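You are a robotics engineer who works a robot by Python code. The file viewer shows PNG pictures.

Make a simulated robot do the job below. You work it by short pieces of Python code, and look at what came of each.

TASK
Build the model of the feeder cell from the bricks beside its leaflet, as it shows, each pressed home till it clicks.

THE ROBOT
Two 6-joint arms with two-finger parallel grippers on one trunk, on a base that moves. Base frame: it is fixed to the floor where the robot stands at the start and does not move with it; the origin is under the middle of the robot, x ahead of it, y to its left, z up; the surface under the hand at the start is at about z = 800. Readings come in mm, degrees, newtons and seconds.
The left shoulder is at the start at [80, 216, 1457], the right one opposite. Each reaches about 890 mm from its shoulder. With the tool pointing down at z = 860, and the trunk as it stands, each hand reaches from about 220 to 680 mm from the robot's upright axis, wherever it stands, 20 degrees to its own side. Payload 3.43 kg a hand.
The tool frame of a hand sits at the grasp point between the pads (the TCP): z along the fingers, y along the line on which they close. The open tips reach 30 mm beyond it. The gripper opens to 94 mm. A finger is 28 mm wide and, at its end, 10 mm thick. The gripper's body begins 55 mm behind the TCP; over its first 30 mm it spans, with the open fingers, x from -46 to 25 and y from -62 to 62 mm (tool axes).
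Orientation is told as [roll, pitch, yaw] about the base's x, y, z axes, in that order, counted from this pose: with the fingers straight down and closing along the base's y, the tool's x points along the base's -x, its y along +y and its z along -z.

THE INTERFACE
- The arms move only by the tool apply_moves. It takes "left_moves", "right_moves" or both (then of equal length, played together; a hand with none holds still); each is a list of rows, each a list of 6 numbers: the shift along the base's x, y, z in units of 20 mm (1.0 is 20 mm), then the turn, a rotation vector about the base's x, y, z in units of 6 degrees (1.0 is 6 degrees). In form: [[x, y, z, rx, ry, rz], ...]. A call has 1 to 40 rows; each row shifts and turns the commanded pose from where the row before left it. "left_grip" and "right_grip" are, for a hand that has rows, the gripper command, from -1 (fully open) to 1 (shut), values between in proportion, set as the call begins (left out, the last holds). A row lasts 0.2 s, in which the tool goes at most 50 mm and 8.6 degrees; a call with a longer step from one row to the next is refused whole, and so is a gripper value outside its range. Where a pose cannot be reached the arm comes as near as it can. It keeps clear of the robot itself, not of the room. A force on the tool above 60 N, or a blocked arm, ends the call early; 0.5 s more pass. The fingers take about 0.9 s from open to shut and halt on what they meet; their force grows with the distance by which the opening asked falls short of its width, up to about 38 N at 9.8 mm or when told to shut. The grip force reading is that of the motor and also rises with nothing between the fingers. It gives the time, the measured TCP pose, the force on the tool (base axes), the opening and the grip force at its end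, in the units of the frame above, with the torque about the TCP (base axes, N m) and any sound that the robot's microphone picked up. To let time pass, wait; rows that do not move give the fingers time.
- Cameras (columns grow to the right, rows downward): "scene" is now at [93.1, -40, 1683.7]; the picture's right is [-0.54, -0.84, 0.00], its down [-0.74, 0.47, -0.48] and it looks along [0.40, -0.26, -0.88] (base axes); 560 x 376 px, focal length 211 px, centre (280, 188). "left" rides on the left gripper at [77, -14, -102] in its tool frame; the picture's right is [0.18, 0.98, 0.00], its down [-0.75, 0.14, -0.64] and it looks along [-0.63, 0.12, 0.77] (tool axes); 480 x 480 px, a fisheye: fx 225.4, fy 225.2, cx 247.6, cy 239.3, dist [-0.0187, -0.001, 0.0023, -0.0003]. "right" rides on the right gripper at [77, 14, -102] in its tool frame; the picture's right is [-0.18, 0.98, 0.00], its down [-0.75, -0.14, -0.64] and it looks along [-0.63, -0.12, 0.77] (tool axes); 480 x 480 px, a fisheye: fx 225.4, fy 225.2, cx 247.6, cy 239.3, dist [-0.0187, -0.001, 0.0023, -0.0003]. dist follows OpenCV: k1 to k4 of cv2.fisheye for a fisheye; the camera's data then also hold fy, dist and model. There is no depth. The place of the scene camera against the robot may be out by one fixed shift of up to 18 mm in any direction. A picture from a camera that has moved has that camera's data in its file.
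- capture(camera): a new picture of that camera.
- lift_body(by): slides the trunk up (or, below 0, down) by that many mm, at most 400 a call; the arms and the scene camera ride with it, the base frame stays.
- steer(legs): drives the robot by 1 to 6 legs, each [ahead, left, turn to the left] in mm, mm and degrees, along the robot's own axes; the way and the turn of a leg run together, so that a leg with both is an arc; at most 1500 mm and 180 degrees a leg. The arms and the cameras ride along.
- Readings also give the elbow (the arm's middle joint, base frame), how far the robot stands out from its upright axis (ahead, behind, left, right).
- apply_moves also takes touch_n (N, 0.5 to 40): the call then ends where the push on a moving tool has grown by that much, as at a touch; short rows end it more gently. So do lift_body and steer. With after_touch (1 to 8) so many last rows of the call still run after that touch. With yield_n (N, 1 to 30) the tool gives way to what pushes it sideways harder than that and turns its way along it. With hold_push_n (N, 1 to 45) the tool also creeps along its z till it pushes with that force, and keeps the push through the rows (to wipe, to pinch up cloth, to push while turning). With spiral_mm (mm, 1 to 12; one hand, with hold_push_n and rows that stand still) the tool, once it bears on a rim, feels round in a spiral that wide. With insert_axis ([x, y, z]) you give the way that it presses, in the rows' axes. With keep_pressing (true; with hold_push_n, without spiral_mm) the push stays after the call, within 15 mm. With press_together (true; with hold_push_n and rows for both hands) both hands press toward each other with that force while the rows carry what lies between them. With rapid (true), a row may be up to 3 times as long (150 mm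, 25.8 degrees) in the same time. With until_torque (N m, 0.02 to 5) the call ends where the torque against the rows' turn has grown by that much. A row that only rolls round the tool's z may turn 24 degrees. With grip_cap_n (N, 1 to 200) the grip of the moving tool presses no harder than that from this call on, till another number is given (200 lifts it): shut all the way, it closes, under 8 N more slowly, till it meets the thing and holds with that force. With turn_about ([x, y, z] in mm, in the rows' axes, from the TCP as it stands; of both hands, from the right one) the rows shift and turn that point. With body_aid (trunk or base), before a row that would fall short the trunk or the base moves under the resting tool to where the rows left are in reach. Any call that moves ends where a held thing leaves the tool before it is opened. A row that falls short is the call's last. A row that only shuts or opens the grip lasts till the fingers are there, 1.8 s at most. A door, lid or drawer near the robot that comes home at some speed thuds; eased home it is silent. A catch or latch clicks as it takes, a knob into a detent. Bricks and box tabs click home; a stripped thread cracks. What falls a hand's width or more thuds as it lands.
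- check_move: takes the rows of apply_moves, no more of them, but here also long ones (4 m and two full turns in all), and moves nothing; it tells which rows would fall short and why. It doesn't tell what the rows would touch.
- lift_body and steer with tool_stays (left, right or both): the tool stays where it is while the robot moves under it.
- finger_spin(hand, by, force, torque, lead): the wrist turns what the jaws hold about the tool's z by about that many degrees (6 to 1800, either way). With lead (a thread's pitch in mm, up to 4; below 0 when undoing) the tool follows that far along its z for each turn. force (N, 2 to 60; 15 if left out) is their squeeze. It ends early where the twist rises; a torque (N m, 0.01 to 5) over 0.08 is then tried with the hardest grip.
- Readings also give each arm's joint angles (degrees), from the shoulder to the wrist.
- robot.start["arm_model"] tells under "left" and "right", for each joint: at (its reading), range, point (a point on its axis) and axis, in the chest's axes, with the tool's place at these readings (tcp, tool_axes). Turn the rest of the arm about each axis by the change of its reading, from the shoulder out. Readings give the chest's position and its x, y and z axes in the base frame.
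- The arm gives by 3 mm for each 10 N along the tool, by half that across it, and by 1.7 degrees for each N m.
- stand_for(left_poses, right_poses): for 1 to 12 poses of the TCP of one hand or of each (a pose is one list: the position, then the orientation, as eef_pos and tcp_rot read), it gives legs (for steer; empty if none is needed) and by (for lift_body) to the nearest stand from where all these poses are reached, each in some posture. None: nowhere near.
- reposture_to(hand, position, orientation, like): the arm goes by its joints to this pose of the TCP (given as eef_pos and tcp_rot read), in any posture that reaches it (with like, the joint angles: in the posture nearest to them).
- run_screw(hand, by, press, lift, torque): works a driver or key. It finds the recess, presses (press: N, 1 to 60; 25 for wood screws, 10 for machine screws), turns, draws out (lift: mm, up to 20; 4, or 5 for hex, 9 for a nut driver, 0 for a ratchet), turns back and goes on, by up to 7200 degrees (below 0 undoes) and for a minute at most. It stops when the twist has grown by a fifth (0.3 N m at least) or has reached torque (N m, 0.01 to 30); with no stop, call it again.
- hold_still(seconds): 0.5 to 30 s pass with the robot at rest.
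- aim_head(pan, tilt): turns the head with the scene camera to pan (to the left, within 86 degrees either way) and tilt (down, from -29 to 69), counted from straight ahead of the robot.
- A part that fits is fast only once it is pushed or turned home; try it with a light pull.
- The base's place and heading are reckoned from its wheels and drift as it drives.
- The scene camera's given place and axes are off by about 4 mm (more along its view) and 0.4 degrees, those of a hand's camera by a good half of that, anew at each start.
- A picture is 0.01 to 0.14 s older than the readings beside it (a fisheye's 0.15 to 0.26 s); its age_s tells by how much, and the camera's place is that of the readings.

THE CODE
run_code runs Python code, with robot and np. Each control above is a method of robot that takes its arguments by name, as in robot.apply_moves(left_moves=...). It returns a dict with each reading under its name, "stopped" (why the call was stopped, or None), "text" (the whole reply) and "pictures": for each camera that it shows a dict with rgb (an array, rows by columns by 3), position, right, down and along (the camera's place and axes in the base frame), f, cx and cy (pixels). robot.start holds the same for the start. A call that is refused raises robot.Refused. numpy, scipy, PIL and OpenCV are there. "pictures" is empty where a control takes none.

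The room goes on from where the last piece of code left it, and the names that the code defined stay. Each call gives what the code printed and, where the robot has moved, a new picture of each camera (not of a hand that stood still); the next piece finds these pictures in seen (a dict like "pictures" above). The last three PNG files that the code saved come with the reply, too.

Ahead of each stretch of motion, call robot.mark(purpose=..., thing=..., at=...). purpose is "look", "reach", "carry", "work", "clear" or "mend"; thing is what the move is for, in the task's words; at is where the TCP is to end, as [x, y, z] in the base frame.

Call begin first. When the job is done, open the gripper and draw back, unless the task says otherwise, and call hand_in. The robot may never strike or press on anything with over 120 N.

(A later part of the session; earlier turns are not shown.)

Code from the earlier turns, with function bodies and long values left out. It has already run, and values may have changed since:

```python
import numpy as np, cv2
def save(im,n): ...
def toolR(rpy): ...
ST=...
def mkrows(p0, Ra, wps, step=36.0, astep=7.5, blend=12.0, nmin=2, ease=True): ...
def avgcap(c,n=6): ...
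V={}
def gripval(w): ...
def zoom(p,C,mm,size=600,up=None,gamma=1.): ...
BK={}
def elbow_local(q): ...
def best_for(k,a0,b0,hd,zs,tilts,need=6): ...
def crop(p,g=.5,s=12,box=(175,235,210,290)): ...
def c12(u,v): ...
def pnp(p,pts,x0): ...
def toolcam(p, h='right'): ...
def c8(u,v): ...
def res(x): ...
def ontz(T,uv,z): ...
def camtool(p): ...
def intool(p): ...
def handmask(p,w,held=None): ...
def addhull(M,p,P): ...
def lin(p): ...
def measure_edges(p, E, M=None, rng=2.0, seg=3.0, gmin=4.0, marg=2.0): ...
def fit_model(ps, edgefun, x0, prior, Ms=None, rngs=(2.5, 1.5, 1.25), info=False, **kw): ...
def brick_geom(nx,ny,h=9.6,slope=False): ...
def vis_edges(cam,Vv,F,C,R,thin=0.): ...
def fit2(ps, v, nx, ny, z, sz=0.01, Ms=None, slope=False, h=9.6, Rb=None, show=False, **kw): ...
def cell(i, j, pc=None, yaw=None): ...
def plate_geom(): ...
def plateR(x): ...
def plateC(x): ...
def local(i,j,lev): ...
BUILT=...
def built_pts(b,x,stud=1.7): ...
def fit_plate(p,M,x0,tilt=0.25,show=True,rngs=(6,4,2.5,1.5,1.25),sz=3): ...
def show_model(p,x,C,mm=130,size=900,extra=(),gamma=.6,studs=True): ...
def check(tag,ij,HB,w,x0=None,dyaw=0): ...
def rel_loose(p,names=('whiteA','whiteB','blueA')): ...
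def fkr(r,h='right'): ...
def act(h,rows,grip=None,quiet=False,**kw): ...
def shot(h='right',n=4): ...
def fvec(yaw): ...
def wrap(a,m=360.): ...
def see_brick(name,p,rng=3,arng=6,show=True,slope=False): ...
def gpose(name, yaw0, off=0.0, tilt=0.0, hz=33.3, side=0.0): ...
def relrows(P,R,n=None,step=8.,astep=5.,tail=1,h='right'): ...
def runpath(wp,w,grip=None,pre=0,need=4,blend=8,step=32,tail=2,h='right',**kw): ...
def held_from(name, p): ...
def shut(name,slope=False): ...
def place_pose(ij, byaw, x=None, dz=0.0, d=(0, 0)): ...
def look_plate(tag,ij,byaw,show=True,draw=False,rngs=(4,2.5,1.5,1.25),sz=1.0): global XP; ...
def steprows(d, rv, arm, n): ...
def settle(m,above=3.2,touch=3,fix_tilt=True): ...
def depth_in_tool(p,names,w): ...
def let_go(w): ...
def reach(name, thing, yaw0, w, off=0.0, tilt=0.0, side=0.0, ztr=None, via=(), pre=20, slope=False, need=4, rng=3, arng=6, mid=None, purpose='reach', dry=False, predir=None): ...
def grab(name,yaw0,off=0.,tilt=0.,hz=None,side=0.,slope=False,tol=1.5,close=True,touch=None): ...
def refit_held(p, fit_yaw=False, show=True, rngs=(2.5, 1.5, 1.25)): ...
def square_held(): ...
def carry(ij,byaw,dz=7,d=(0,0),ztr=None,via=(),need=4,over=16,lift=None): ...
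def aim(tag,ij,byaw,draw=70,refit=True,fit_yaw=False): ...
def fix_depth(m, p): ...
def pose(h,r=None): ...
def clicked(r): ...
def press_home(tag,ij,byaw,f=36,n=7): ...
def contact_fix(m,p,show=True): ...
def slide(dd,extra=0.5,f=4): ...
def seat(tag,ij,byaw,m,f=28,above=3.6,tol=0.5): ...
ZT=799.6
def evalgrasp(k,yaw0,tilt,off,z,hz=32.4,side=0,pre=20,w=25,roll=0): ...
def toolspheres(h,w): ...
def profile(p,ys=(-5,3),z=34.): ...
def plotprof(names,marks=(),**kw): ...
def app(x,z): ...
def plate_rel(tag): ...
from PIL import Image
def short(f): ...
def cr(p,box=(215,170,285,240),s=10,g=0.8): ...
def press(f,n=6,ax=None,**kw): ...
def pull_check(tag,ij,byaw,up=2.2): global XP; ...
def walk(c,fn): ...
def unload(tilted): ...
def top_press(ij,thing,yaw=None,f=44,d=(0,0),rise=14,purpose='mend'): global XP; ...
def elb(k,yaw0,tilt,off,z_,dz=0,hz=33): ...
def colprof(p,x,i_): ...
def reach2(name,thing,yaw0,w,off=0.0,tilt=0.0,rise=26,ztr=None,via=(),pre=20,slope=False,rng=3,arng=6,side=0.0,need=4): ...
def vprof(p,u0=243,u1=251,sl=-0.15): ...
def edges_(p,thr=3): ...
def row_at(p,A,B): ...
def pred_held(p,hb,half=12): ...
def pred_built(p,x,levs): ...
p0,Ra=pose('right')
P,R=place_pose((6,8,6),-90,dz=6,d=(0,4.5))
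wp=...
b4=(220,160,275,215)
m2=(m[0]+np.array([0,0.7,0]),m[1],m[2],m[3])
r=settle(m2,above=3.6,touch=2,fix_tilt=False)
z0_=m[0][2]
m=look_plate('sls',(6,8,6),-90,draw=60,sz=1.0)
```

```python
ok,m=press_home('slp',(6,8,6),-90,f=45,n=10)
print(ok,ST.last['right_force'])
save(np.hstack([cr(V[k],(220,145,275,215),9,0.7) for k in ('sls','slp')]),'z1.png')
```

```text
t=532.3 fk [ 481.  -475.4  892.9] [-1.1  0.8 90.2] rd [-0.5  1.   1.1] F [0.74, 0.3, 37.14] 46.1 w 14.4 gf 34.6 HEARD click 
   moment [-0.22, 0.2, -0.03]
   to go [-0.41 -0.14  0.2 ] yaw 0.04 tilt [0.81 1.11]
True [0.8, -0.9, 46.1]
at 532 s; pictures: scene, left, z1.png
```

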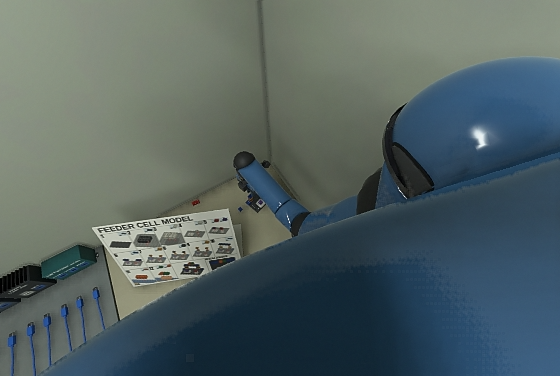

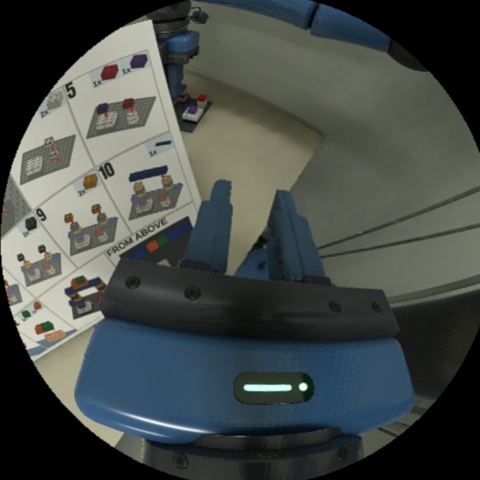

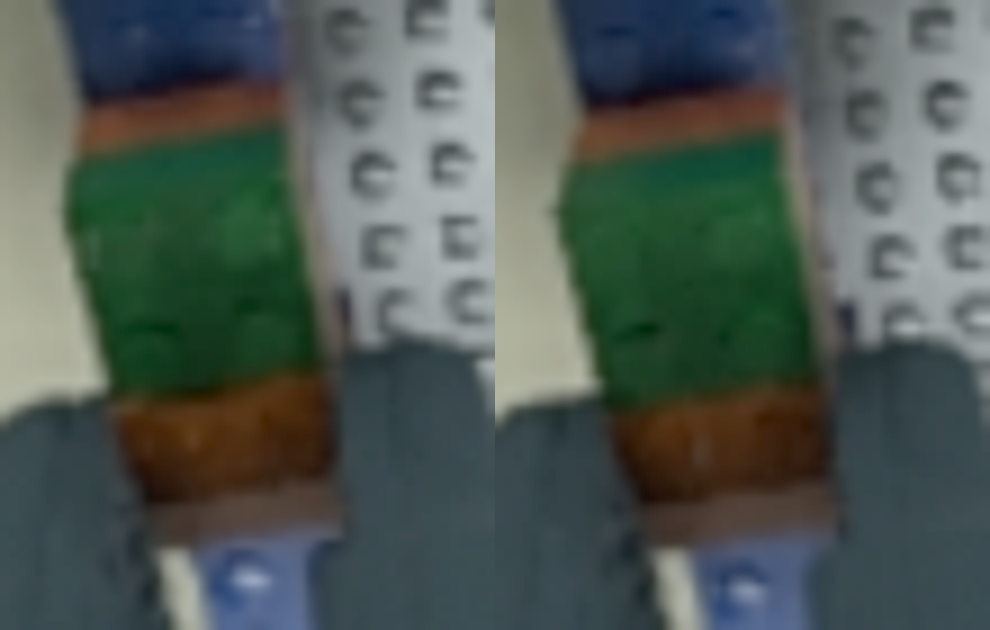

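```python
r0,heard=unload(True); print(r0['right_force'],r0['right_moment'],heard)
pa=V['sl4a']=shot(n=6); z0_=pose('right')[0][2]
if not any(heard):
    r1=act('right',[[0,0,2.2/20,0,0,0],[0.0]*6,[0.0]*6]); pb=V['sl4b']=shot(n=6); dz_=pose('right')[0][2]-z0_
    A_=pa['rgb'].astype(float); B_=pb['rgb'].astype(float)
    for box in ((220,95,255,140),(280,95,320,135),(280,145,325,195),(226,150,258,186)):
        a_=A_[box[1]:box[3],box[0]:box[2]].mean(2).astype(np.float32); c_=B_[box[1]:box[3],box[0]:box[2]].mean(2).astype(np.float32)
        W=np.eye(2,3,dtype=np.float32); _,W=cv2.findTransformECC(a_,c_,W,cv2.MOTION_TRANSLATION); print(box,np.round(W[:,2],2))
    print('rose',dz_,r1.get('heard'))
    r2=act('right',[[0,0,-2.0/20,0,0,0]])
```

```text
[-0.9, 0.1, 2.0] [-0.04, 0.01, -0.04] [None, None]
t=535.2 fk [ 481.6 -476.7  894.1] [-0.2 -0.  90.2] rd [ 0.6 -0.2 -0.1] F [-0.21, 0.37, -0.3] -0.5 w 15.1 gf 12.5  
(220, 95, 255, 140) [-0.1   0.02]
(280, 95, 320, 135) [-0.09  0.03]
(280, 145, 325, 195) [-0.02 -0.  ]
(226, 150, 258, 186) [-0.02 -0.01]
rose 0.9390491264621232 None
t=535.7 fk [ 481.9 -476.4  893.8] [-0.2  0.  90.2] rd [-0.2 -0.3 -0.2] F [0.5, -0.2, 0.0] 0.0 w 15.1 gf 12.2
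at 536 s; pictures: scene, left
```

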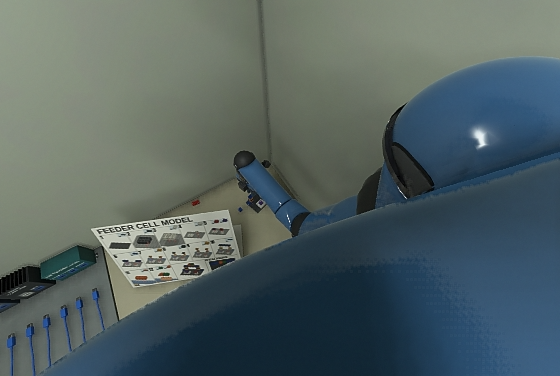

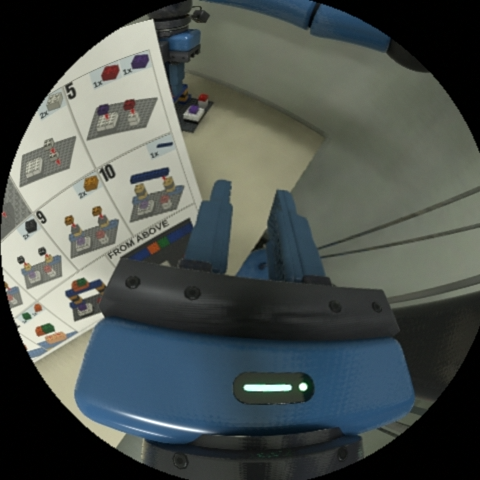

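```python
BUILT.append(('slope',6,8,6,2,2,-90,True))
p0,Ra=pose('right'); end_=np.array([372,-492,925.]); Re=toolR([0,-15,0])
robot.mark(purpose='clear',thing='feeder cell model',at=list(end_))
r=act('right',[[0.0]*6]*2,grip=gripval(28))
r=act('right',mkrows(p0,Ra,[(p0+[0,0,26],Ra)],step=14,ease=False),quiet=True)
r=runpath([(np.array([440,-484,932.]),toolR([0,-5,50])),(end_,Re)],94,grip=-1,grip_cap_n=200)
print([(round(r_['time'],1),r_.get('heard')) for h_,rows_,kw_,r_ in ST.log if r_.get('heard') and r_['time']>225])
p=V['final']=shot(n=10)
x=fit_plate(p,handmask(p,p['w']),[458,-491.5,0.2,ZT+3.2,-0.1,0.4],sz=1,show=True)
save(zoom(p,plateC(x)+[5,0,30],150,1000,up=np.array([0,0,1.]),gamma=0.75)['rgb'],'z1.png')
pl_=shot('left',n=10); save(zoom(pl_,plateC(x)+[0,0,25],190,800,up=np.array([0,0,1.]),gamma=0.75)['rgb'],'z2.png')
```

```text
t=536.6 fk [ 481.7 -476.4  893.3] [-0.2  0.  90.2] rd [-0.  -0.4  0. ] F [-0.11, -0.01, 0.34] -0.2 w 28.0 gf 0.2  
clearance [('cam-right', (56, 4)), ('body-right', (61, 15)), ('finger-right', (66, 13)), ('upper-right', (72, 0))] ikerr 0.0 q [  2. -13. 113.   5. -86. -18.] n 16
t=540.7 fk [ 372.2 -491.6  925.8] [  0.2 -15.1   0.2] rd [-0.1 -0.7 -0.4] F [-0.41, -0.16, -0.18] 0.2 w 94.1 gf 0.1  
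[(228.1, 'click'), (246.9, 'click'), (248.3, 'pop'), (261.9, 'click'), (270.7, 'click'), (288.4, 'click'), (309.1, 'click'), (325.4, 'click'), (341.9, 'click'), (359.6, 'click'), (361.8, 'pop'), (368.1, 'click'), (384.8, 'click'), (403.0, 'click'), (430.7, 'click'), (456.0, 'click'), (474.5, 'click'), (507.9, 'click'), (532.3, 'click')]
   plate [ 451.13 -492.53    0.31  802.37   -0.16    0.34   -0.14] sd [0.65 0.08 0.14 0.74 0.2  0.19 0.15] n 72 rms 0.15
at 541 s; pictures: scene, right, z1.png, z2.png
```

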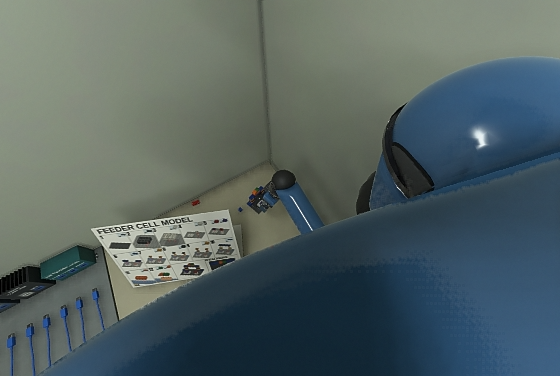

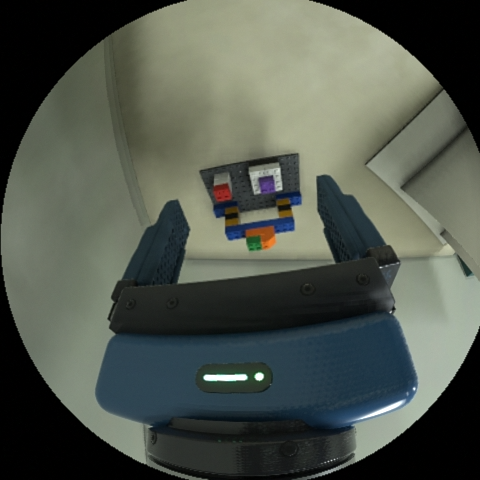

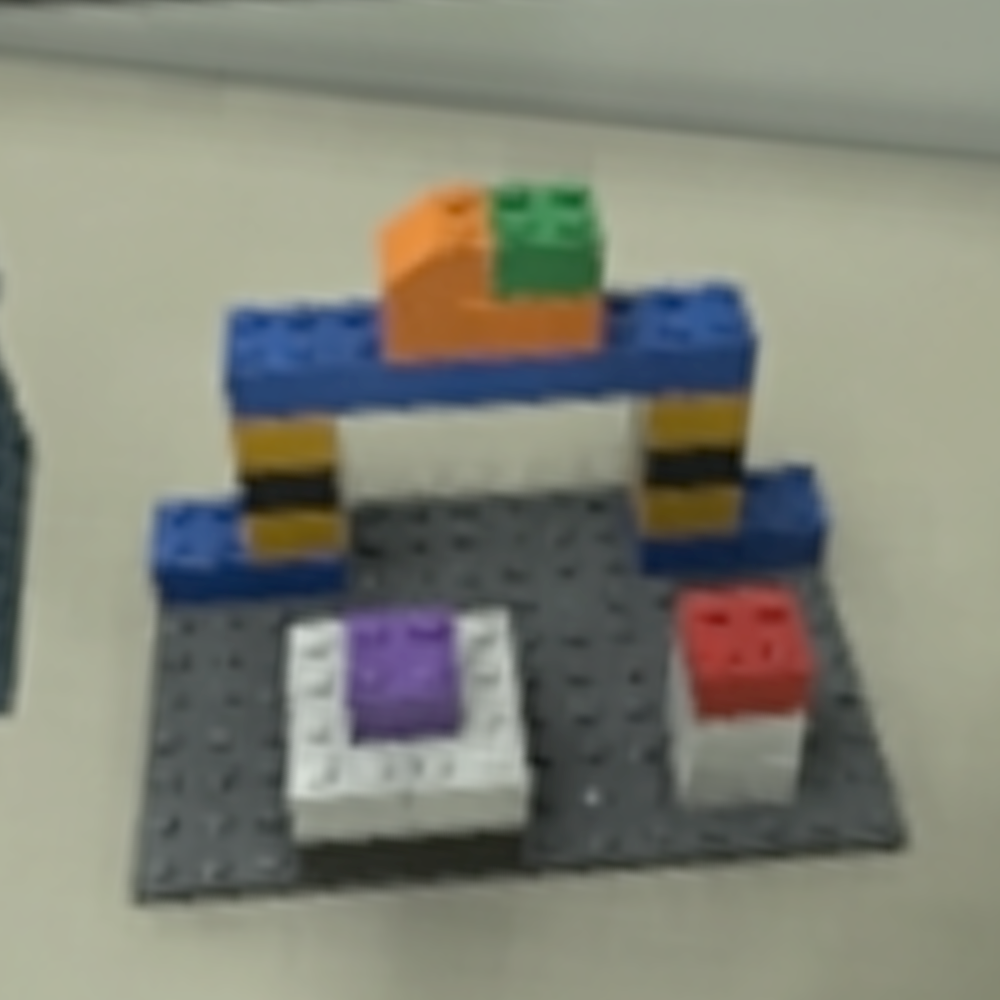

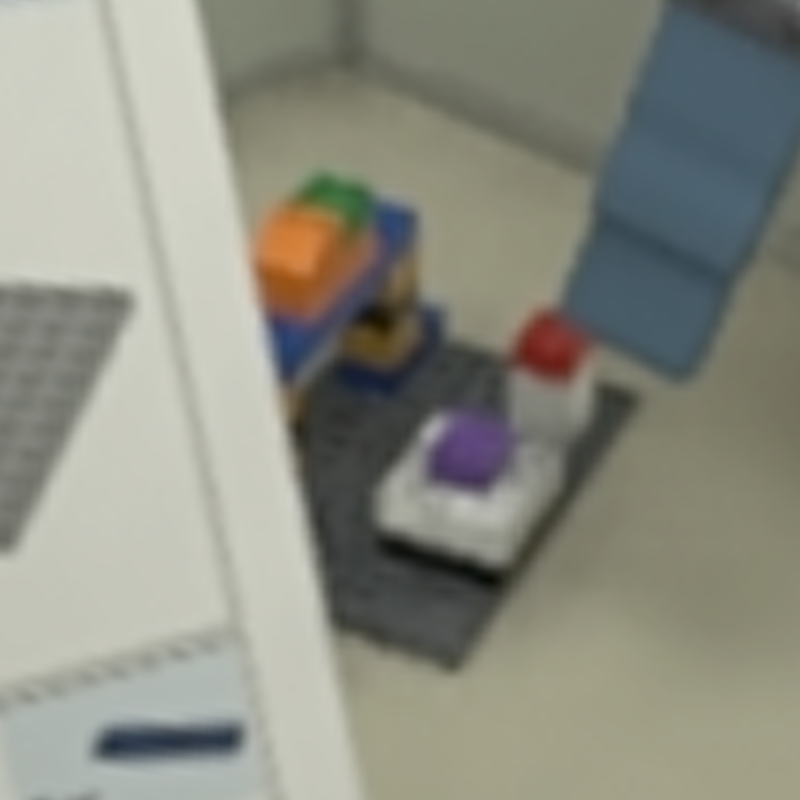

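```python
im=pl_['rgb'].astype(float); sub=im[85:135,175:220]
pur=(sub[...,2]>sub[...,1]*1.35)&(sub[...,0]>sub[...,1]*1.15); red=(sub[...,0]>sub[...,1]*2.4)&(sub[...,0]>sub[...,2]*2.2)
for nm,mk in (('purple',pur),('red',red)):
    yy,xx=np.nonzero(mk); print(nm,round(xx.mean()+175,1),round(yy.mean()+85,1),len(xx))
save(np.asarray(Image.fromarray(pl_['rgb']).resize((480,480))),'z2.png')
save(show_model(p,x,plateC(x)+[0,0,25],mm=150,size=900,gamma=0.75,studs=False),'m.png')
sc=avgcap('scene',6)
save(np.asarray(Image.fromarray(sc['rgb']).crop((170,160,330,270)).resize((1120,770),Image.BICUBIC)),'z1.png')
for k in ('y21','or1','gr1'):
    q_=V[k]
    for nm in ('spareB','spareR'):
        v0=BK[nm]['v'].copy(); print(k,nm,np.round(v0,1),end=''); see_brick(nm,q_,rng=4,arng=8); BK[nm]['v']=v0
print(ST.last['left_gripper_width'],ST.last['right_gripper_width'])
```

```text
purple 195.2 109.2 56
red 204.6 98.2 25
y21 spareB [ 488.6 -395.4   -3.7]   fit [ 487.44 -395.78   -3.73  799.6    -0.2 ] sd [0.08 0.07 0.77 0.01 0.05] n 29 rms 0.19
y21 spareR [ 667.  -284.6   68.6]   fit [ 664.87 -285.17   68.06  799.6    -0.3 ] sd [0.15 0.22 0.62 0.01 0.05] n 44 rms 0.28
or1 spareB [ 488.6 -395.4   -3.7]   fit [ 487.44 -396.44   -4.17  799.6    -0.22] sd [0.08 0.07 0.84 0.01 0.05] n 29 rms 0.20
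or1 spareR [ 667.  -284.6   68.6]   fit [ 663.18 -286.65   69.42  799.6    -0.37] sd [0.15 0.2  0.79 0.01 0.05] n 35 rms 0.27
gr1 spareB [ 488.6 -395.4   -3.7]   fit [ 487.8  -396.08   -4.02  799.6    -0.12] sd [0.08 0.07 0.81 0.01 0.05] n 28 rms 0.20
gr1 spareR [ 667.  -284.6   68.6]   fit [ 665.01 -285.29   68.05  799.6    -0.3 ] sd [0.13 0.16 0.6  0.01 0.04] n 43 rms 0.25
28.0 94.1
at 541 s; pictures: z2.png, m.png, z1.png
```

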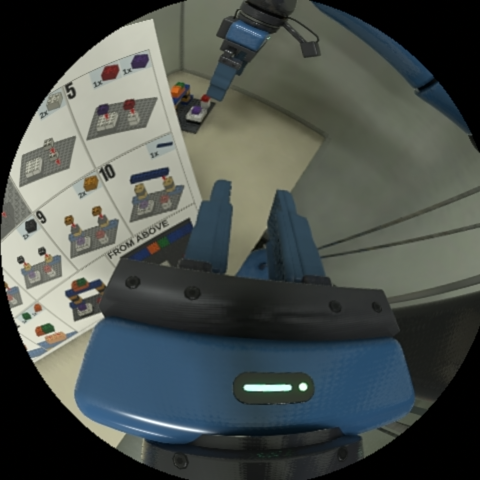

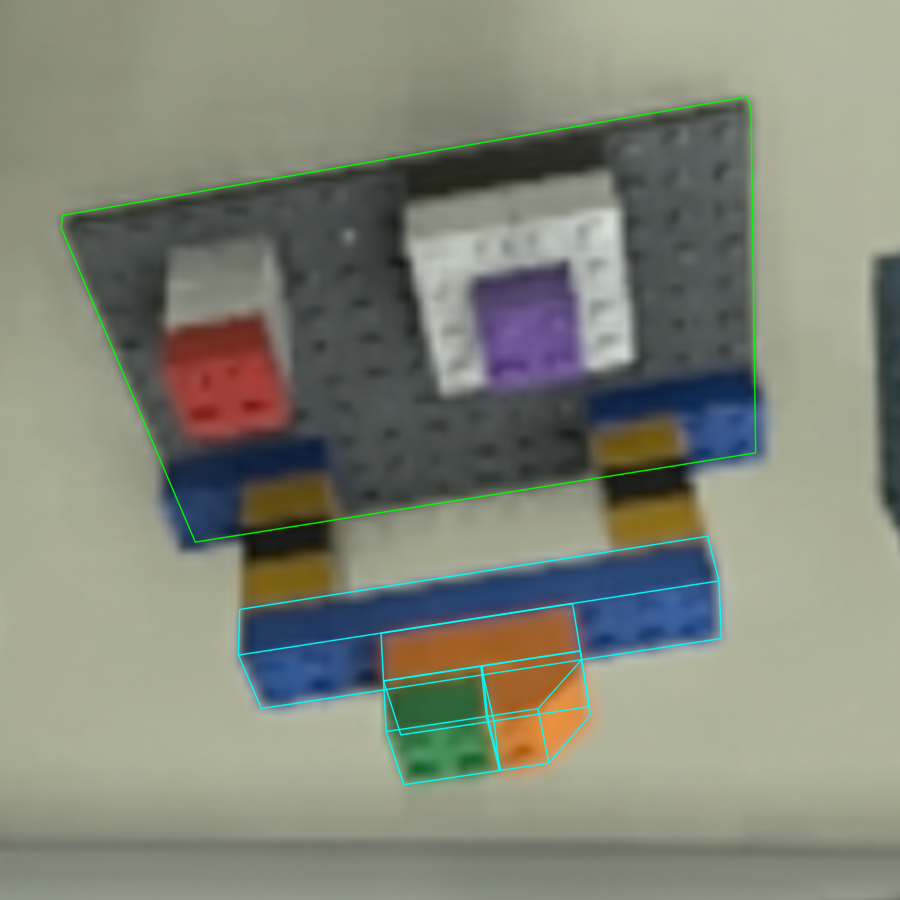

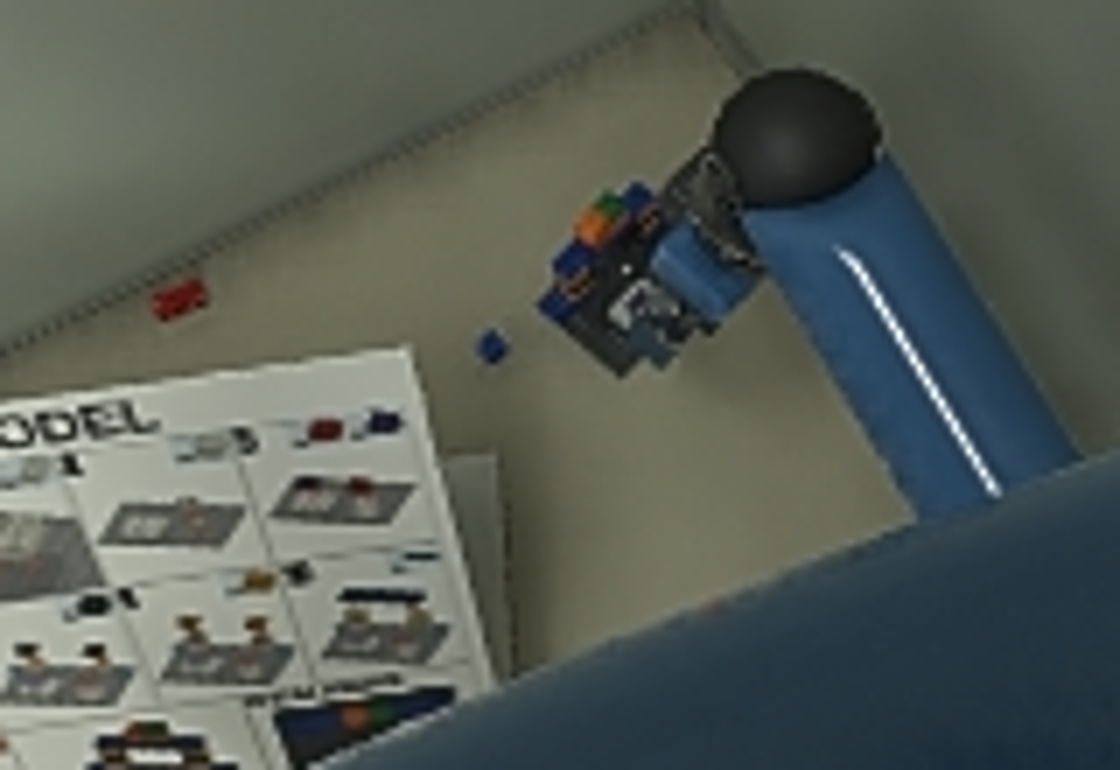

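Request:
hand_in()

```text
Handed in.
```

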